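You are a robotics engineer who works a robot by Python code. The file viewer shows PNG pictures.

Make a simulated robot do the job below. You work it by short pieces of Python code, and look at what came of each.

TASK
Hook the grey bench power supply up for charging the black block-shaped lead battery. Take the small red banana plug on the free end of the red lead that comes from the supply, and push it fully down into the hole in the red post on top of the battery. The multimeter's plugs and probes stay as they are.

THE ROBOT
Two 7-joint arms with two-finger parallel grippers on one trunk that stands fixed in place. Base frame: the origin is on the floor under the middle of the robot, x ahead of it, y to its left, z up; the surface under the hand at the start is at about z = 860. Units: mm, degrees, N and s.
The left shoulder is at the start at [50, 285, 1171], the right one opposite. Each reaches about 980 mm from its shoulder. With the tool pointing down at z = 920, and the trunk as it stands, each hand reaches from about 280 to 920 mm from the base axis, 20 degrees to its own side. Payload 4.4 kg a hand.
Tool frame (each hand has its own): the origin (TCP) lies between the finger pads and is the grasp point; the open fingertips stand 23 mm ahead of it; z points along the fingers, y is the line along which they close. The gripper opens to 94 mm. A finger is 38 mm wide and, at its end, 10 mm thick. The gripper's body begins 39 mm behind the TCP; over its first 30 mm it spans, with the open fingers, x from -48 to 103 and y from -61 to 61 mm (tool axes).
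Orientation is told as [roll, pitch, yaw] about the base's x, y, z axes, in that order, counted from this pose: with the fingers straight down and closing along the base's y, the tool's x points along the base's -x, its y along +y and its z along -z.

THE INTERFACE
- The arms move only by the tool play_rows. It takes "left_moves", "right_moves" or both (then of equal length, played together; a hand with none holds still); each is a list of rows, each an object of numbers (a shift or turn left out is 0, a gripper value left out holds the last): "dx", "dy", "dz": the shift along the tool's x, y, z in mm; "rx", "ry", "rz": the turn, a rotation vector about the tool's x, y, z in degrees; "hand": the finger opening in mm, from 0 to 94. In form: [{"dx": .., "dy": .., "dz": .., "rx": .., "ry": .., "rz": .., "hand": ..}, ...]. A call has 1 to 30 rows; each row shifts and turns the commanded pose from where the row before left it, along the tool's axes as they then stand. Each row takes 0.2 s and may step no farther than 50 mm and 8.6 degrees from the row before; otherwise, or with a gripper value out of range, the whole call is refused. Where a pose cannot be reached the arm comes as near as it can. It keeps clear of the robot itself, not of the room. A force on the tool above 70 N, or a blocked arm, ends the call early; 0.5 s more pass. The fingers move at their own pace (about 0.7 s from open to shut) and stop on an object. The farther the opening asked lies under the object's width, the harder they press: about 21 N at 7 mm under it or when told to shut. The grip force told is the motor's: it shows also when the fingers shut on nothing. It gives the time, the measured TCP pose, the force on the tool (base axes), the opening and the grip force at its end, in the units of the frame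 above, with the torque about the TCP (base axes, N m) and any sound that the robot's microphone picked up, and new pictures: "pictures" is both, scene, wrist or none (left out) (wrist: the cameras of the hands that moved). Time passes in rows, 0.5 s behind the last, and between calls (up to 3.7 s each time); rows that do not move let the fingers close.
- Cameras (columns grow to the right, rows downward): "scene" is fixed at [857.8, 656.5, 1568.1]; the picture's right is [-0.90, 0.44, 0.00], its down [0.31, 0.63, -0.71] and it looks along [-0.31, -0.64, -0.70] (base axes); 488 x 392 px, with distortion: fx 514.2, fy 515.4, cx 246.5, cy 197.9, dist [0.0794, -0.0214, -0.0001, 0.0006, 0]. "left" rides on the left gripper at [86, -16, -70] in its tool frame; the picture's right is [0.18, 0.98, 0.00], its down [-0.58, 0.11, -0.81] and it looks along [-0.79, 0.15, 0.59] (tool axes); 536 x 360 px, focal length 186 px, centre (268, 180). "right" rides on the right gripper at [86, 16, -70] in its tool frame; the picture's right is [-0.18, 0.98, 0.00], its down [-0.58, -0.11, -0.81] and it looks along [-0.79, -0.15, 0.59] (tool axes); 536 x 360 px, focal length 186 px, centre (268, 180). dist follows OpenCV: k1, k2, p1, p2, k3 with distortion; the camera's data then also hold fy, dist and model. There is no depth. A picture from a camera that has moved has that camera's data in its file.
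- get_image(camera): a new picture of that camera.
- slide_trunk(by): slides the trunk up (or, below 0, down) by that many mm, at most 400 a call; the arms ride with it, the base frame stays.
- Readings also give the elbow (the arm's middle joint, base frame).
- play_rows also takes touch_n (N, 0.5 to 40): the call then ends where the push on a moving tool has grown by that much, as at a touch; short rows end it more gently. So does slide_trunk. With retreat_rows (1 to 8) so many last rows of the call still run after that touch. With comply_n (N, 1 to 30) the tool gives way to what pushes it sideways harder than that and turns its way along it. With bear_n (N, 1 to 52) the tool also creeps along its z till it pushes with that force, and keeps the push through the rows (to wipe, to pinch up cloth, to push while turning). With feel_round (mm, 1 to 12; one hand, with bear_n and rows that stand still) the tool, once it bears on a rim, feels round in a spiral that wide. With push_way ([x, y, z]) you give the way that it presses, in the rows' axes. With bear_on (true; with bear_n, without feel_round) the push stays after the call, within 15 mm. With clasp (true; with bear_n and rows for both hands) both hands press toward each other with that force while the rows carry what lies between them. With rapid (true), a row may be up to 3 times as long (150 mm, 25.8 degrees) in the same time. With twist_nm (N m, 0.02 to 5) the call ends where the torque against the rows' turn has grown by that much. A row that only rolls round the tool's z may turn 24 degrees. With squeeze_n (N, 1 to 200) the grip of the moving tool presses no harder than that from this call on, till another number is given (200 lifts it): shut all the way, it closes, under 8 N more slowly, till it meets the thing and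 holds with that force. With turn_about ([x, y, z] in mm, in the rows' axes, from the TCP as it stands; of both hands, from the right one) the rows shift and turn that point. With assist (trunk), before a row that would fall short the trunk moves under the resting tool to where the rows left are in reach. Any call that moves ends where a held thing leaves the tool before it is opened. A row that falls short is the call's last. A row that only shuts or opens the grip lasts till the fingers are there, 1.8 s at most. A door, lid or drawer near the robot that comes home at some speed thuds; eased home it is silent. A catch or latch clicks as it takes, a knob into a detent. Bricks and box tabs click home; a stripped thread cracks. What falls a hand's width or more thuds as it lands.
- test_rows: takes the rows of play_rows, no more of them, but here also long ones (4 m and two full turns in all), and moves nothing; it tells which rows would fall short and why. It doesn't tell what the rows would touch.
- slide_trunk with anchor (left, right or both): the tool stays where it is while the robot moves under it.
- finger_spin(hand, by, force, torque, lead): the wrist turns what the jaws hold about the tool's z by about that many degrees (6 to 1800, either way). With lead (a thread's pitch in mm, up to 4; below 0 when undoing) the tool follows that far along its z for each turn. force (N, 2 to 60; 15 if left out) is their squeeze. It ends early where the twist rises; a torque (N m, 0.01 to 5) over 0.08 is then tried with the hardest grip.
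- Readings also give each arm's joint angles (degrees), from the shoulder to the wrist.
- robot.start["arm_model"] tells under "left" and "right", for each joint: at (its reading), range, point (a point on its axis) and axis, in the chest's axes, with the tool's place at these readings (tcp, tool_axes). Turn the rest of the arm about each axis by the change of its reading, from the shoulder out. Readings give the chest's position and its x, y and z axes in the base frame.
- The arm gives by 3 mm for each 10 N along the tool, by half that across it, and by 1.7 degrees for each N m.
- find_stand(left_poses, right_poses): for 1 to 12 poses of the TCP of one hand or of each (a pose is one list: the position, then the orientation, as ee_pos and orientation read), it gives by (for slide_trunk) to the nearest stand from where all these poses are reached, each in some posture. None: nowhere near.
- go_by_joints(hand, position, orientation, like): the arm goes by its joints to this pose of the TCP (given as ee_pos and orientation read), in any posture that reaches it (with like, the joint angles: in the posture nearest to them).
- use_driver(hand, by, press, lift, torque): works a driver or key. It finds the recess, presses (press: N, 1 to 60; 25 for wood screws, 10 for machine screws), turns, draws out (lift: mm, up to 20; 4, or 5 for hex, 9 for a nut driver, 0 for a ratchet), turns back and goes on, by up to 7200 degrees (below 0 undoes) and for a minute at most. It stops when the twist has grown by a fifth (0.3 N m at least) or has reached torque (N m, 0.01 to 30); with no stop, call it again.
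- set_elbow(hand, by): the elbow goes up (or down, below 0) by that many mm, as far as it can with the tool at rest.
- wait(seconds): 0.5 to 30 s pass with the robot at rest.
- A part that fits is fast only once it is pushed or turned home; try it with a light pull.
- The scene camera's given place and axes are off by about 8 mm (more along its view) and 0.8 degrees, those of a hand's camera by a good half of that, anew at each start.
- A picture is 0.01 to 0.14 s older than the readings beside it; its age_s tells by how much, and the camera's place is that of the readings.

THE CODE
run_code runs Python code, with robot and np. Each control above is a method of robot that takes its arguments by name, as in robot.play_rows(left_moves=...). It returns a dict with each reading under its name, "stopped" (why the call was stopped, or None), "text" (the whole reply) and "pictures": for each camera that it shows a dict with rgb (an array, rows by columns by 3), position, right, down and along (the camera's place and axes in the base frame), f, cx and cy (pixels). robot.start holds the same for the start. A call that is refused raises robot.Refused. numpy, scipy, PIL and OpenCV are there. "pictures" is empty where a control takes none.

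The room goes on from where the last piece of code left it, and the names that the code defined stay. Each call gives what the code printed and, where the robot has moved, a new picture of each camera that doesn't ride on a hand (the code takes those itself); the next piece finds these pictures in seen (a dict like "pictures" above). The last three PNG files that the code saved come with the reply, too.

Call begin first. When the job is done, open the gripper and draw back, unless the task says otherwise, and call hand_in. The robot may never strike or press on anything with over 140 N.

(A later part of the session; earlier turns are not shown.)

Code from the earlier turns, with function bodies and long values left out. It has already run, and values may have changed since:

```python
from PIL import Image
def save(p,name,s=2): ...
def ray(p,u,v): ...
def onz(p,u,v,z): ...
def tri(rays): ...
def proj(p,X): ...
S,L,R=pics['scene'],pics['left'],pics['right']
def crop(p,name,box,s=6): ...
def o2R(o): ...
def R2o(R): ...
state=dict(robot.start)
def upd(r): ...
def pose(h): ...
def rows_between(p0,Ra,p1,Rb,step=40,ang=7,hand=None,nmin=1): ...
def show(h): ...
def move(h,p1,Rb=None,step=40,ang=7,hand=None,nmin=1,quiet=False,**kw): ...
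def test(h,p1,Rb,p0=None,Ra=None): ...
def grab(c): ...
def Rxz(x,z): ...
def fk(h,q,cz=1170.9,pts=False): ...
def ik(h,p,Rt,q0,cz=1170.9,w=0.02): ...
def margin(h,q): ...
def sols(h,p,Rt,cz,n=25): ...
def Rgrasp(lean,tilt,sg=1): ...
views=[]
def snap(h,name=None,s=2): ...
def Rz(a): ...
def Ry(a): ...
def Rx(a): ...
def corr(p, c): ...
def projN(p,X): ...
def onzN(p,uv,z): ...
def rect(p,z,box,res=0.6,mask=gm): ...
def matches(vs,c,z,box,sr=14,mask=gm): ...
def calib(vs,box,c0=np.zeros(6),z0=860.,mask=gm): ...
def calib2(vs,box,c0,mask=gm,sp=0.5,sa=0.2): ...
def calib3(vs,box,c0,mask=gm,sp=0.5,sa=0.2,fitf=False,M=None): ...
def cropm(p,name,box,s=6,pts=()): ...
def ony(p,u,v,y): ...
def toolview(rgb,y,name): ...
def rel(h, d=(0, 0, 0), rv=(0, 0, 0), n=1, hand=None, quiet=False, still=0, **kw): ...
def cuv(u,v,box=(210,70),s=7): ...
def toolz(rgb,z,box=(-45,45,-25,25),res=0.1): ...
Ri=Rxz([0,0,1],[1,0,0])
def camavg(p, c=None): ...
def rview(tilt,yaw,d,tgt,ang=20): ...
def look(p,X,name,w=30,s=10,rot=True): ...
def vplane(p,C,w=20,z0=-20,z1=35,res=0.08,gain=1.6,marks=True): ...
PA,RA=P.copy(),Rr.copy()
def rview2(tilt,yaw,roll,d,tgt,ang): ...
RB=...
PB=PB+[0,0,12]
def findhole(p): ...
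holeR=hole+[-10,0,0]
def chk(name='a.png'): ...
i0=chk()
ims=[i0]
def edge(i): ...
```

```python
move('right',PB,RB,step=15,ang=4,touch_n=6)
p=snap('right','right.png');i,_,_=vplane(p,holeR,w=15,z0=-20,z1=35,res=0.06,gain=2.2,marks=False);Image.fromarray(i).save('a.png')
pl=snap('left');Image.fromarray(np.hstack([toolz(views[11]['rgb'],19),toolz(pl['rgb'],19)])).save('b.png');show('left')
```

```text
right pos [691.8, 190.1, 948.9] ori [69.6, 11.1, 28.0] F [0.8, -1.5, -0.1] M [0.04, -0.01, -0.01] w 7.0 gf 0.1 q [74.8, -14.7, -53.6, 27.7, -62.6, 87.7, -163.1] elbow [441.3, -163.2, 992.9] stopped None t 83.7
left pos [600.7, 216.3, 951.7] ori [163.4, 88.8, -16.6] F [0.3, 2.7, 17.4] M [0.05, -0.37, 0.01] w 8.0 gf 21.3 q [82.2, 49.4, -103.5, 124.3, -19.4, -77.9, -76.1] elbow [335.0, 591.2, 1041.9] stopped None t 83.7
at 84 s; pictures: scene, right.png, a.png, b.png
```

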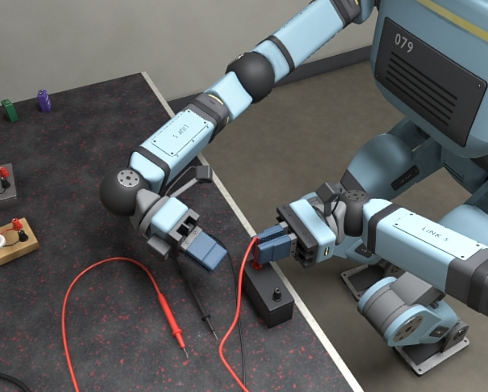

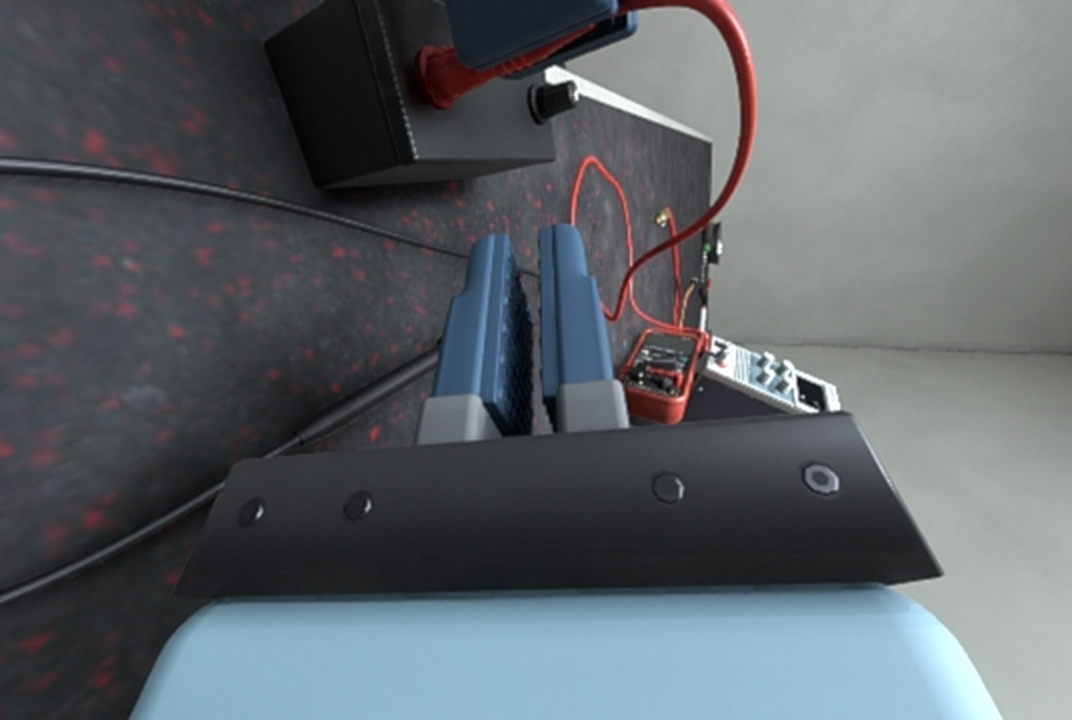

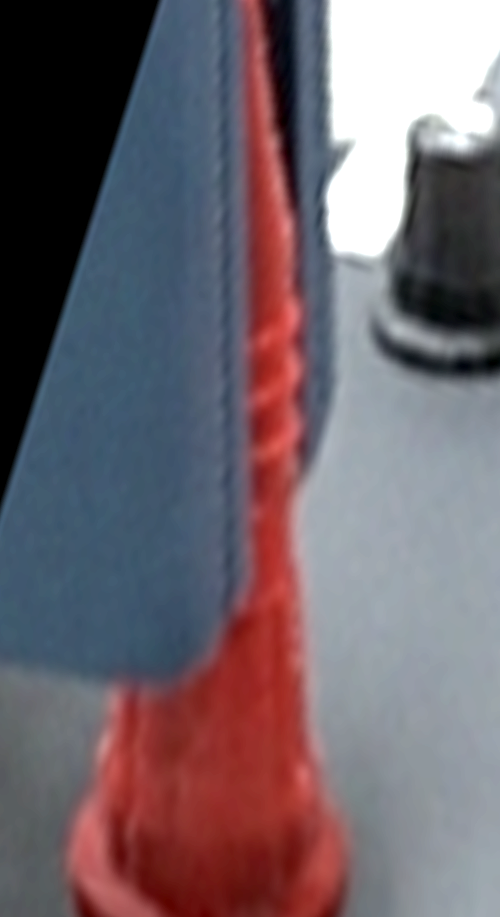

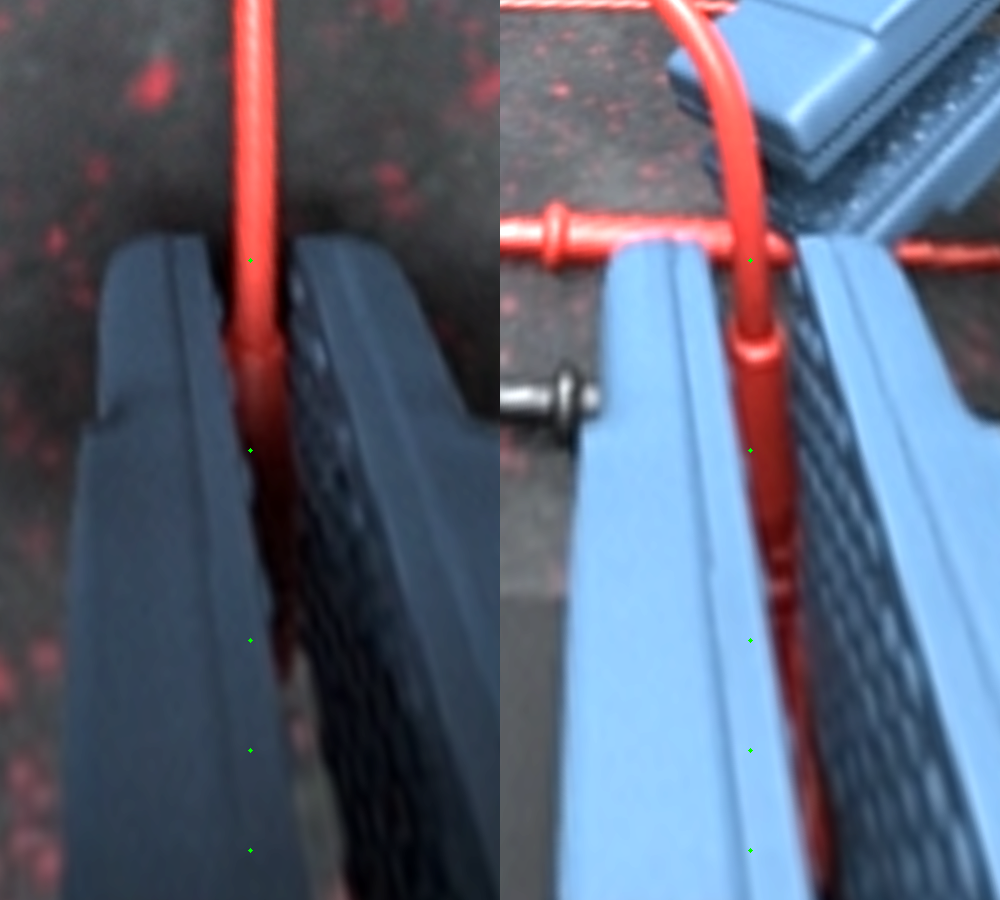

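```python
def chkB(gain=2.2):
    p=snap('right');i,_,_=vplane(p,holeR,w=15,z0=-25,z1=30,res=0.06,gain=gain,marks=False);return i
b0=chkB()
rel('left',(0,0.3,-2.2),n=4,still=4,touch_n=10)
b1=chkB()
for k in range(5):
    F=np.array(state['left_contact_force'])
    if F[2]<4: break
    rel('left',(np.clip(F[0]*0.12,-.4,.4),np.clip(F[1]*0.12,-.5,.5),min(4,(F[2]-2)*0.35)),n=4,still=4)
b2=chkB()
Image.fromarray(np.hstack([b0,b1,b2])).save('a.png')
```

```text
left pos [600.7, 216.4, 951.6] ori [161.5, 88.6, -18.3] F [1.6, 1.8, 19.9] M [0.04, -0.39, 0.0] w 8.0 gf 20.4 q [82.1, 49.5, -103.5, 124.2, -19.7, -77.7, -75.9] elbow [336.9, 590.5, 1040.0] stopped None t 85.5
left pos [600.9, 216.4, 951.8] ori [152.0, 89.1, -28.2] F [0.5, -0.9, 14.1] M [-0.02, -0.25, 0.02] w 8.0 gf 21.1 q [82.3, 49.6, -103.4, 124.3, -19.0, -77.6, -76.2] elbow [336.9, 590.5, 1040.0] stopped None t 87.1
left pos [601.2, 216.5, 952.0] ori [119.4, 89.3, -60.8] F [-1.1, -0.7, 5.6] M [-0.06, -0.06, -0.03] w 8.0 gf 20.7 q [82.5, 49.7, -103.2, 124.5, -18.2, -77.4, -76.5] elbow [334.1, 589.7, 1046.1] stopped None t 88.8
left pos [601.4, 216.6, 952.3] ori [85.9, 89.3, -94.2] F [-0.6, -2.2, -0.5] M [-0.05, 0.01, -0.08] w 8.0 gf 21.1 q [82.5, 49.7, -103.1, 124.6, -17.8, -77.3, -76.6] elbow [334.8, 590.8, 1043.6] stopped None t 90.5
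at 91 s; pictures: scene, a.png
```

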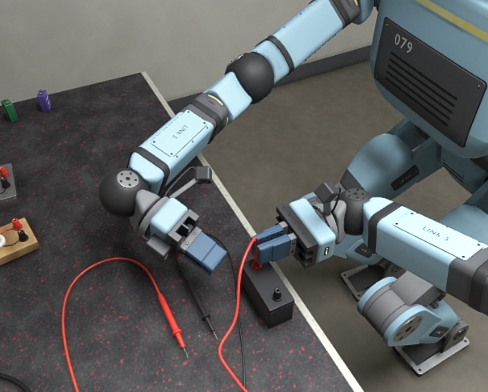

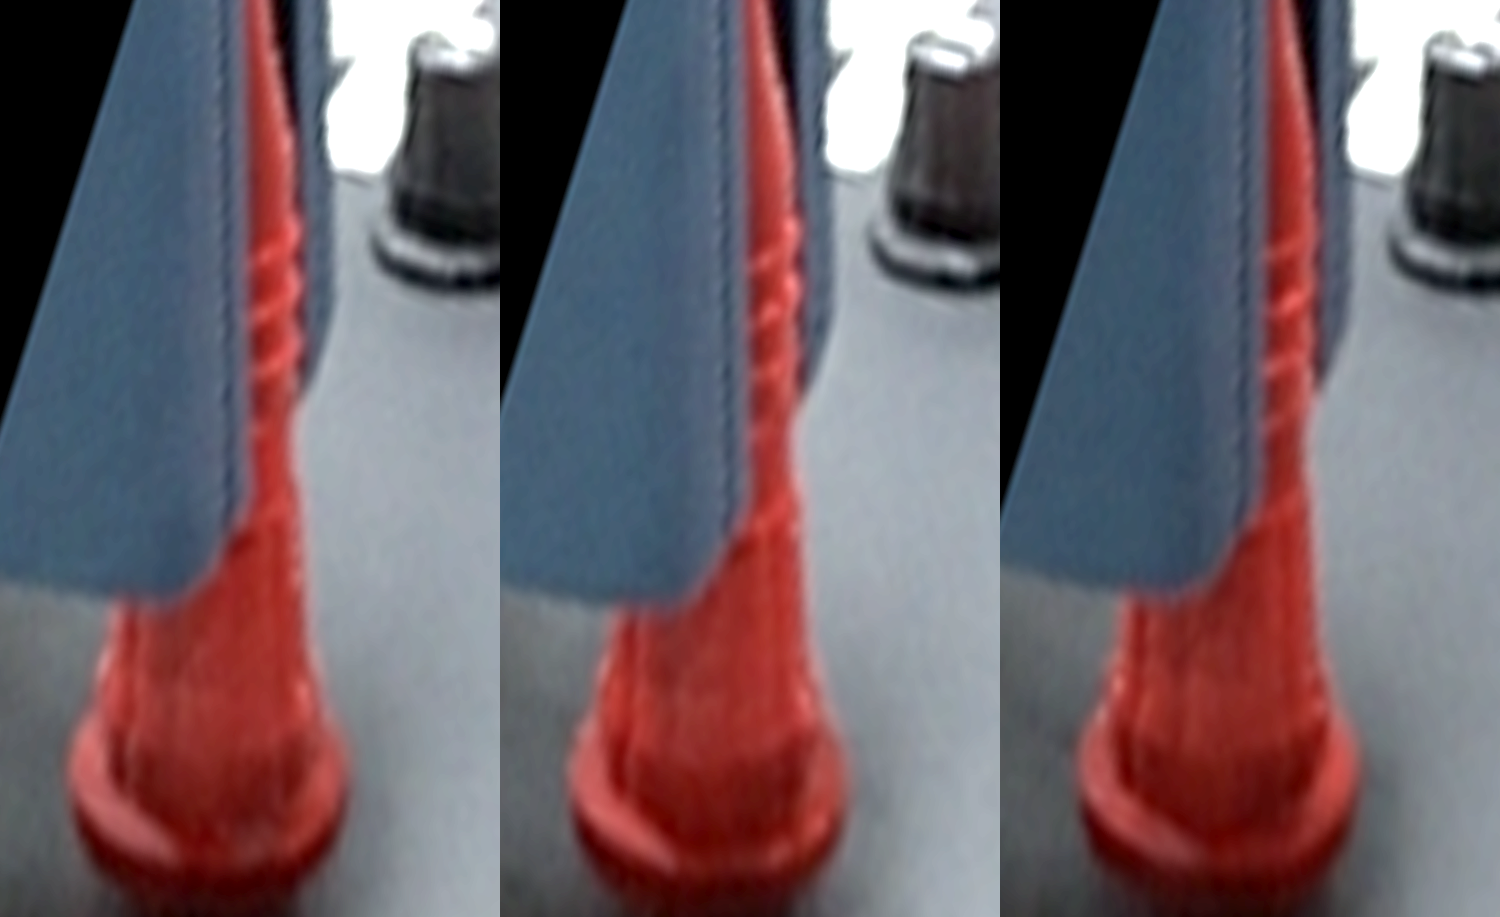

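```python
r=upd(robot.play_rows(left_moves=[{'hand':14},{'dx':0},{'hand':24},{'dx':0}]));show('left')
rel('left',(-35,0,0),n=7,still=1)
b3=chkB(1.8)
move('right',PA+[0,0,-3],RA,step=15,ang=4,touch_n=6)
p=snap('right','right.png');i,_,_=vplane(p,holeR,w=15,z0=-25,z1=30,res=0.06,gain=2.2,marks=False)
Image.fromarray(np.hstack([b3,i])).save('a.png')
pl=snap('left','left.png')
```

```text
left pos [603.0, 218.0, 950.1] ori [85.7, 89.4, -93.9] F [0.6, 0.4, -0.4] M [-0.01, 0.02, -0.02] w 24.4 gf 0.0 q [82.5, 49.6, -103.0, 124.5, -17.6, -77.8, -76.7] elbow [335.2, 592.7, 1041.1] stopped None t 92.3
left pos [566.4, 217.4, 950.4] ori [86.5, 89.4, -93.0] F [0.9, 0.4, 0.3] M [-0.01, -0.05, 0.03] w 24.4 gf 0.1 q [81.4, 51.0, -103.9, 129.6, -19.4, -81.8, -77.2] elbow [323.9, 600.3, 1039.1] stopped None t 94.2
right pos [664.6, 163.2, 945.1] ori [70.1, 0.0, 10.1] F [-0.3, 0.1, 0.0] M [0.0, -0.02, -0.01] w 7.0 gf 0.0 q [63.5, 1.1, -56.1, 64.8, -73.4, 60.0, -148.5] elbow [432.3, -276.3, 909.3] stopped None t 96.2
at 96 s; pictures: scene, right.png, a.png, left.png
```

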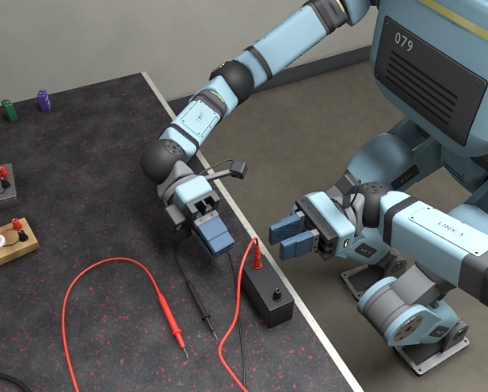

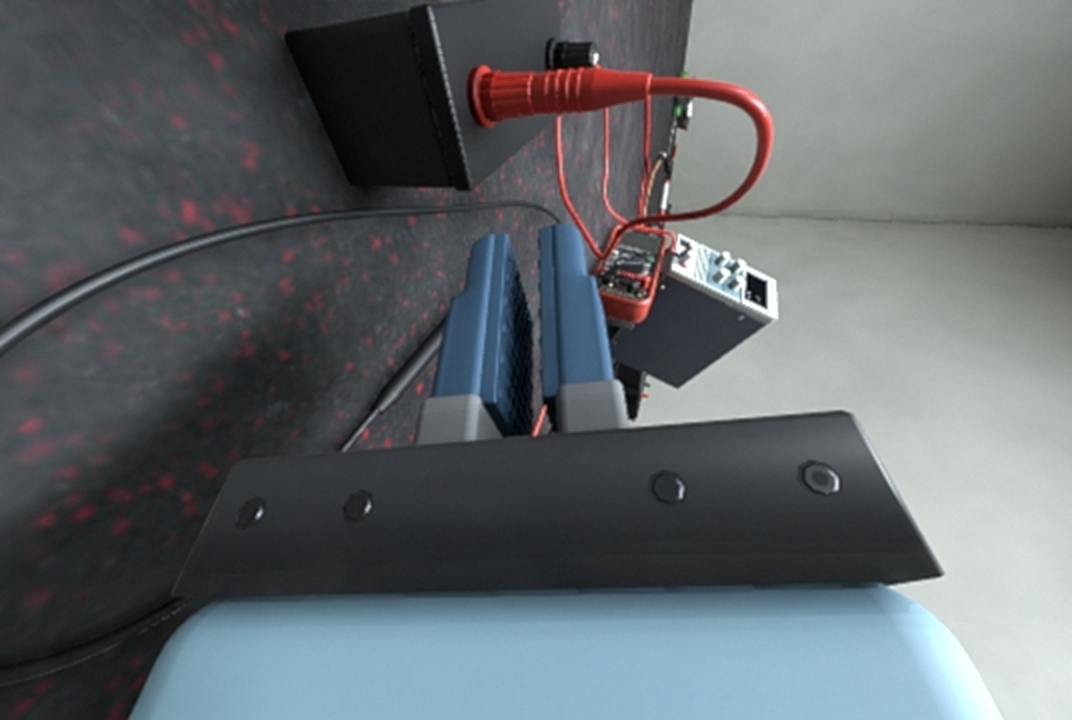

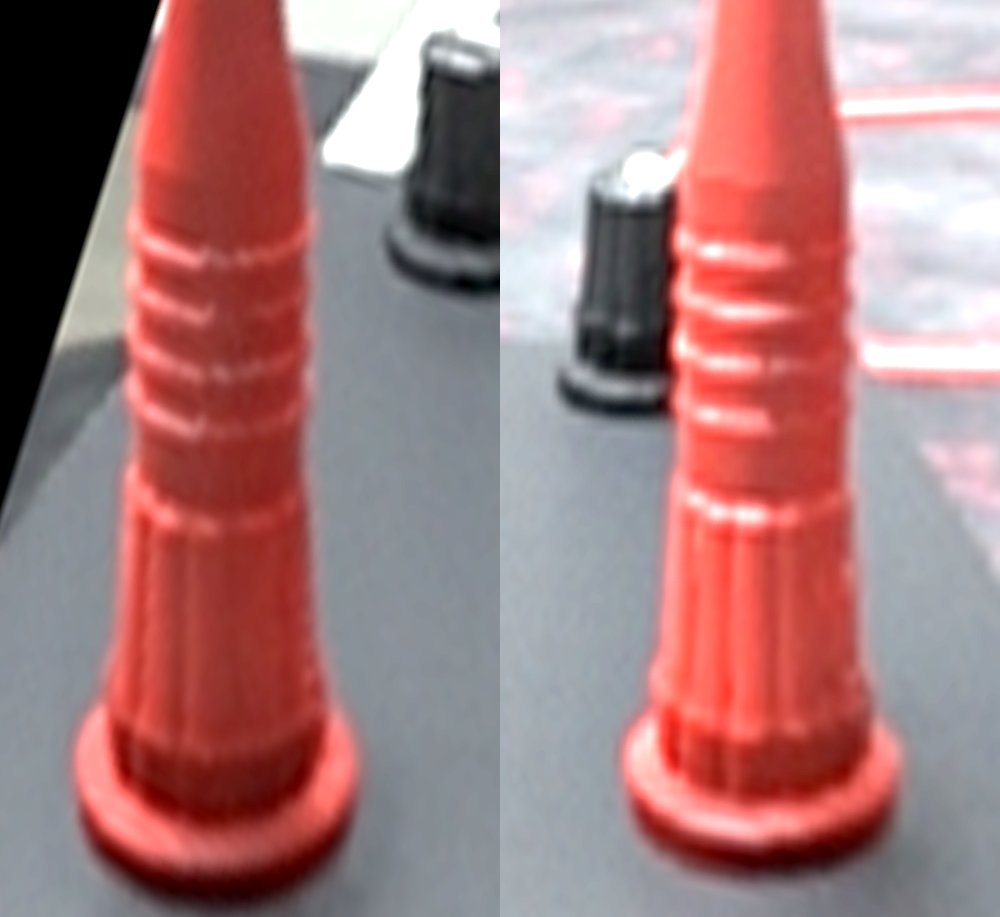

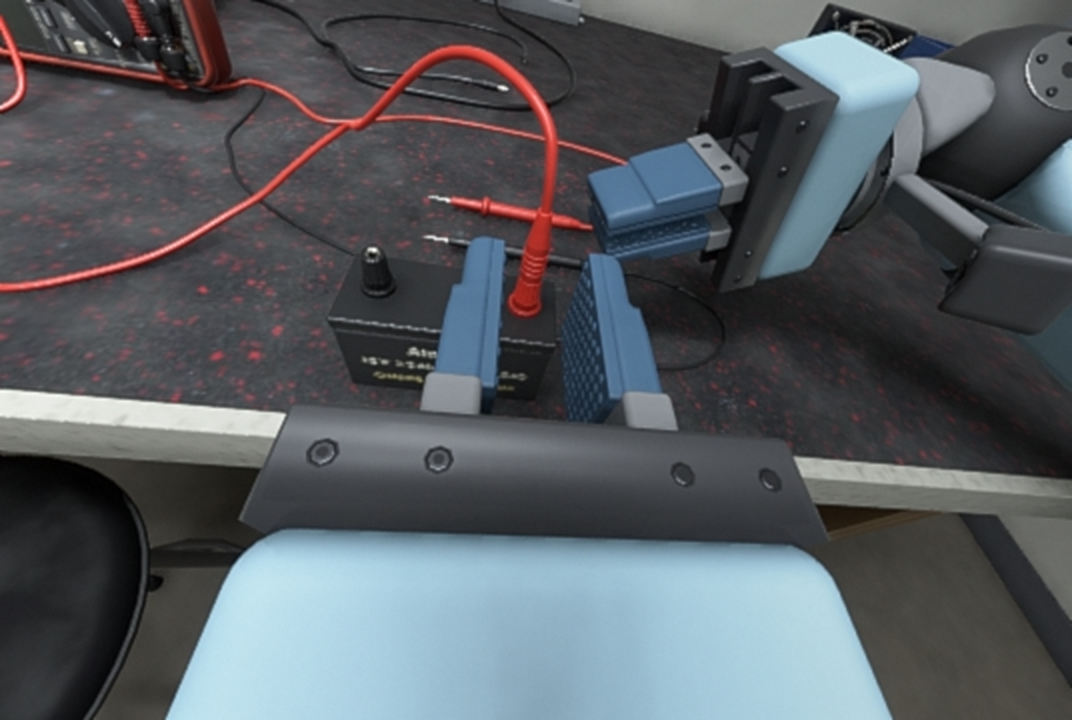

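```python
move('right',[650,70,1020],RA,step=20)
move('right',[600,-60,1120],o2R([20,0,0]),step=30,hand=94)
move('left',[550,218,1080],Ri,step=20)
move('left',[560,270,1150],Ri,step=20,hand=94)
r=upd(robot.wait(seconds=3))
S2=grab('scene');pl=snap('left','left.png')
a=np.hstack([np.asarray(S['rgb'])[200:,:330],np.asarray(S2['rgb'])[200:,:330]]).astype(np.uint8)
Image.fromarray(a).resize((1320,384),Image.BICUBIC).save('a.png')
pr=snap('right','right.png')
```

```text
right pos [650.8, 70.1, 1021.2] ori [70.1, 0.1, 10.1] F [-0.9, 0.2, -0.8] M [-0.02, 0.0, 0.0] w 7.0 gf 0.0 q [65.7, 12.4, -52.5, 78.6, -70.6, 64.2, -139.8] elbow [431.3, -362.3, 927.7] stopped None t 98.8
right pos [599.2, -61.2, 1119.2] ori [20.1, 0.0, -0.3] F [0.7, 0.4, -0.8] M [-0.02, -0.01, 0.02] w 93.7 gf 0.1 q [92.1, 25.2, -67.4, 91.3, -79.7, 94.7, -110.7] elbow [435.7, -447.5, 1112.5] stopped None t 100.9
left pos [549.5, 219.7, 1080.2] ori [150.8, 89.8, -29.4] F [-0.2, 0.1, 0.3] M [-0.01, 0.01, -0.03] w 24.4 gf 0.0 q [91.9, 53.9, -93.9, 136.1, -1.4, -82.1, -87.4] elbow [313.0, 610.8, 1098.7] stopped None t 102.7
left pos [559.4, 267.8, 1149.3] ori [91.5, 90.0, -88.6] F [-0.2, -0.2, 0.8] M [0.0, 0.01, -0.02] w 93.9 gf 0.0 q [98.2, 61.5, -88.4, 134.6, 10.1, -73.3, -93.6] elbow [264.6, 642.4, 1123.5] stopped None t 104.0
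at 107 s; pictures: scene, left.png, a.png, right.png
```

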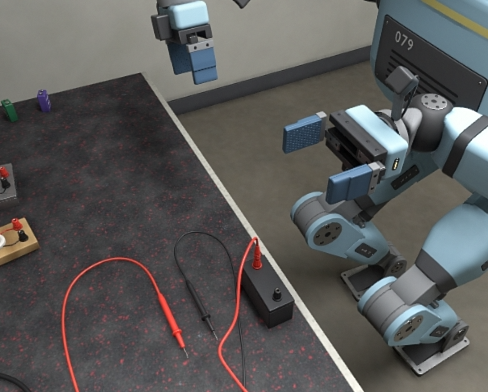

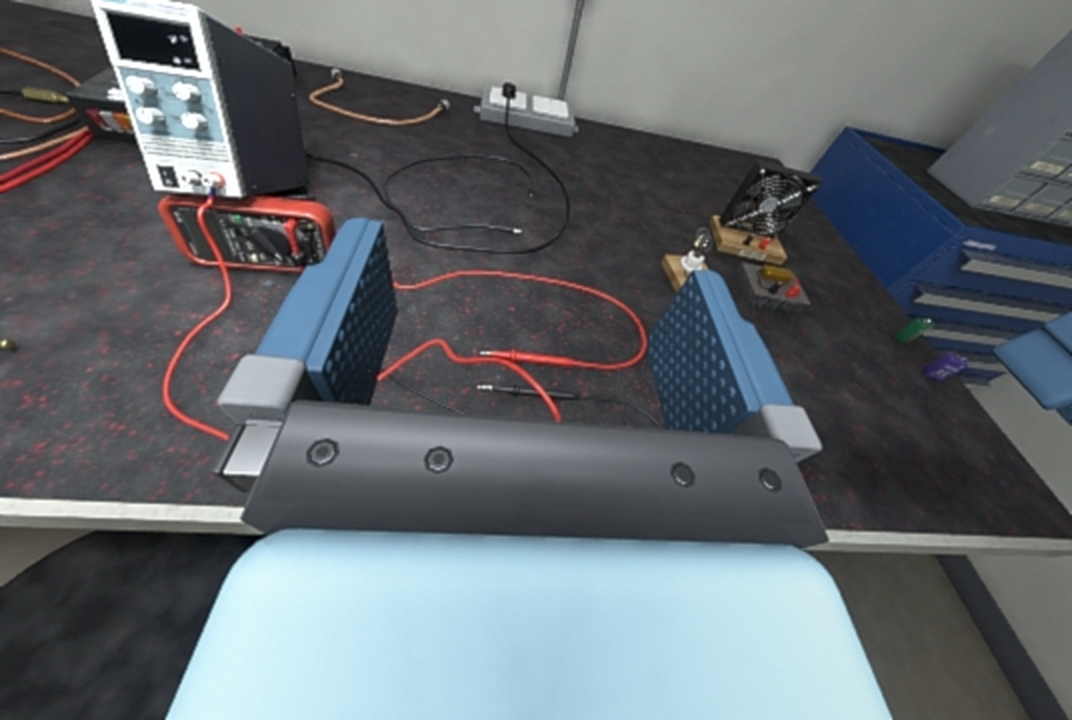

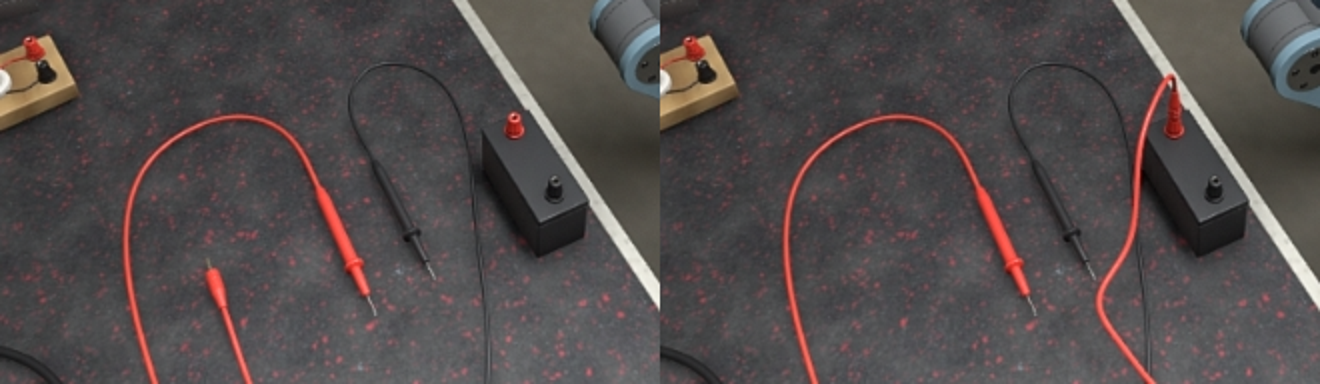

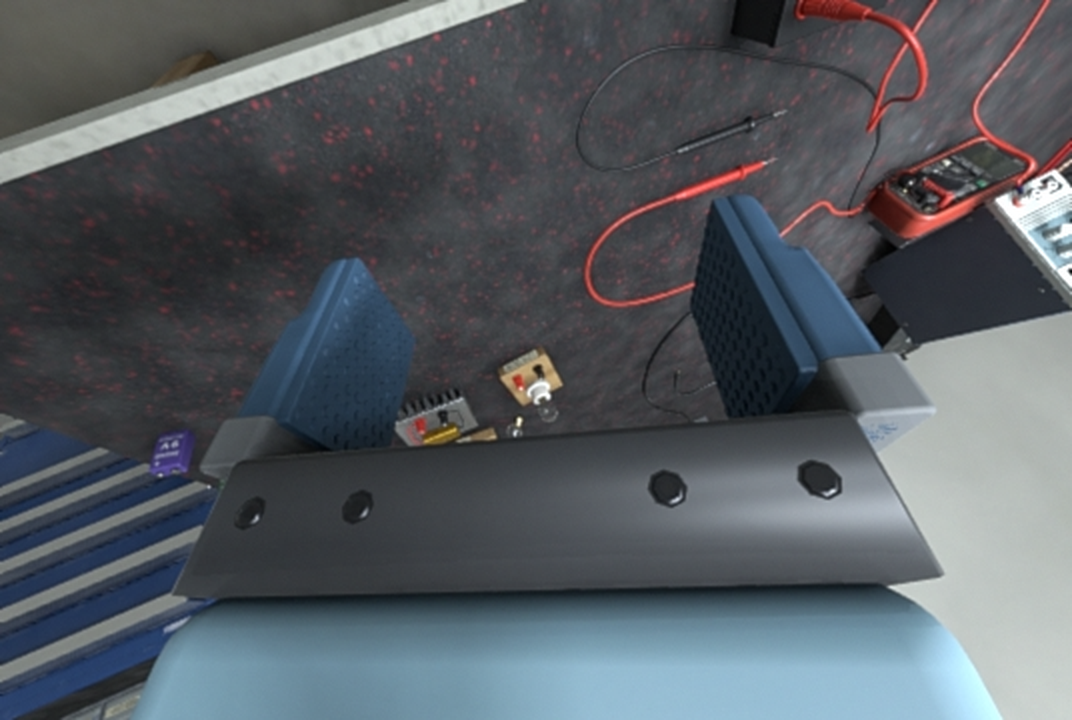

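Request:
hand_in()

```text
Handed in.
```

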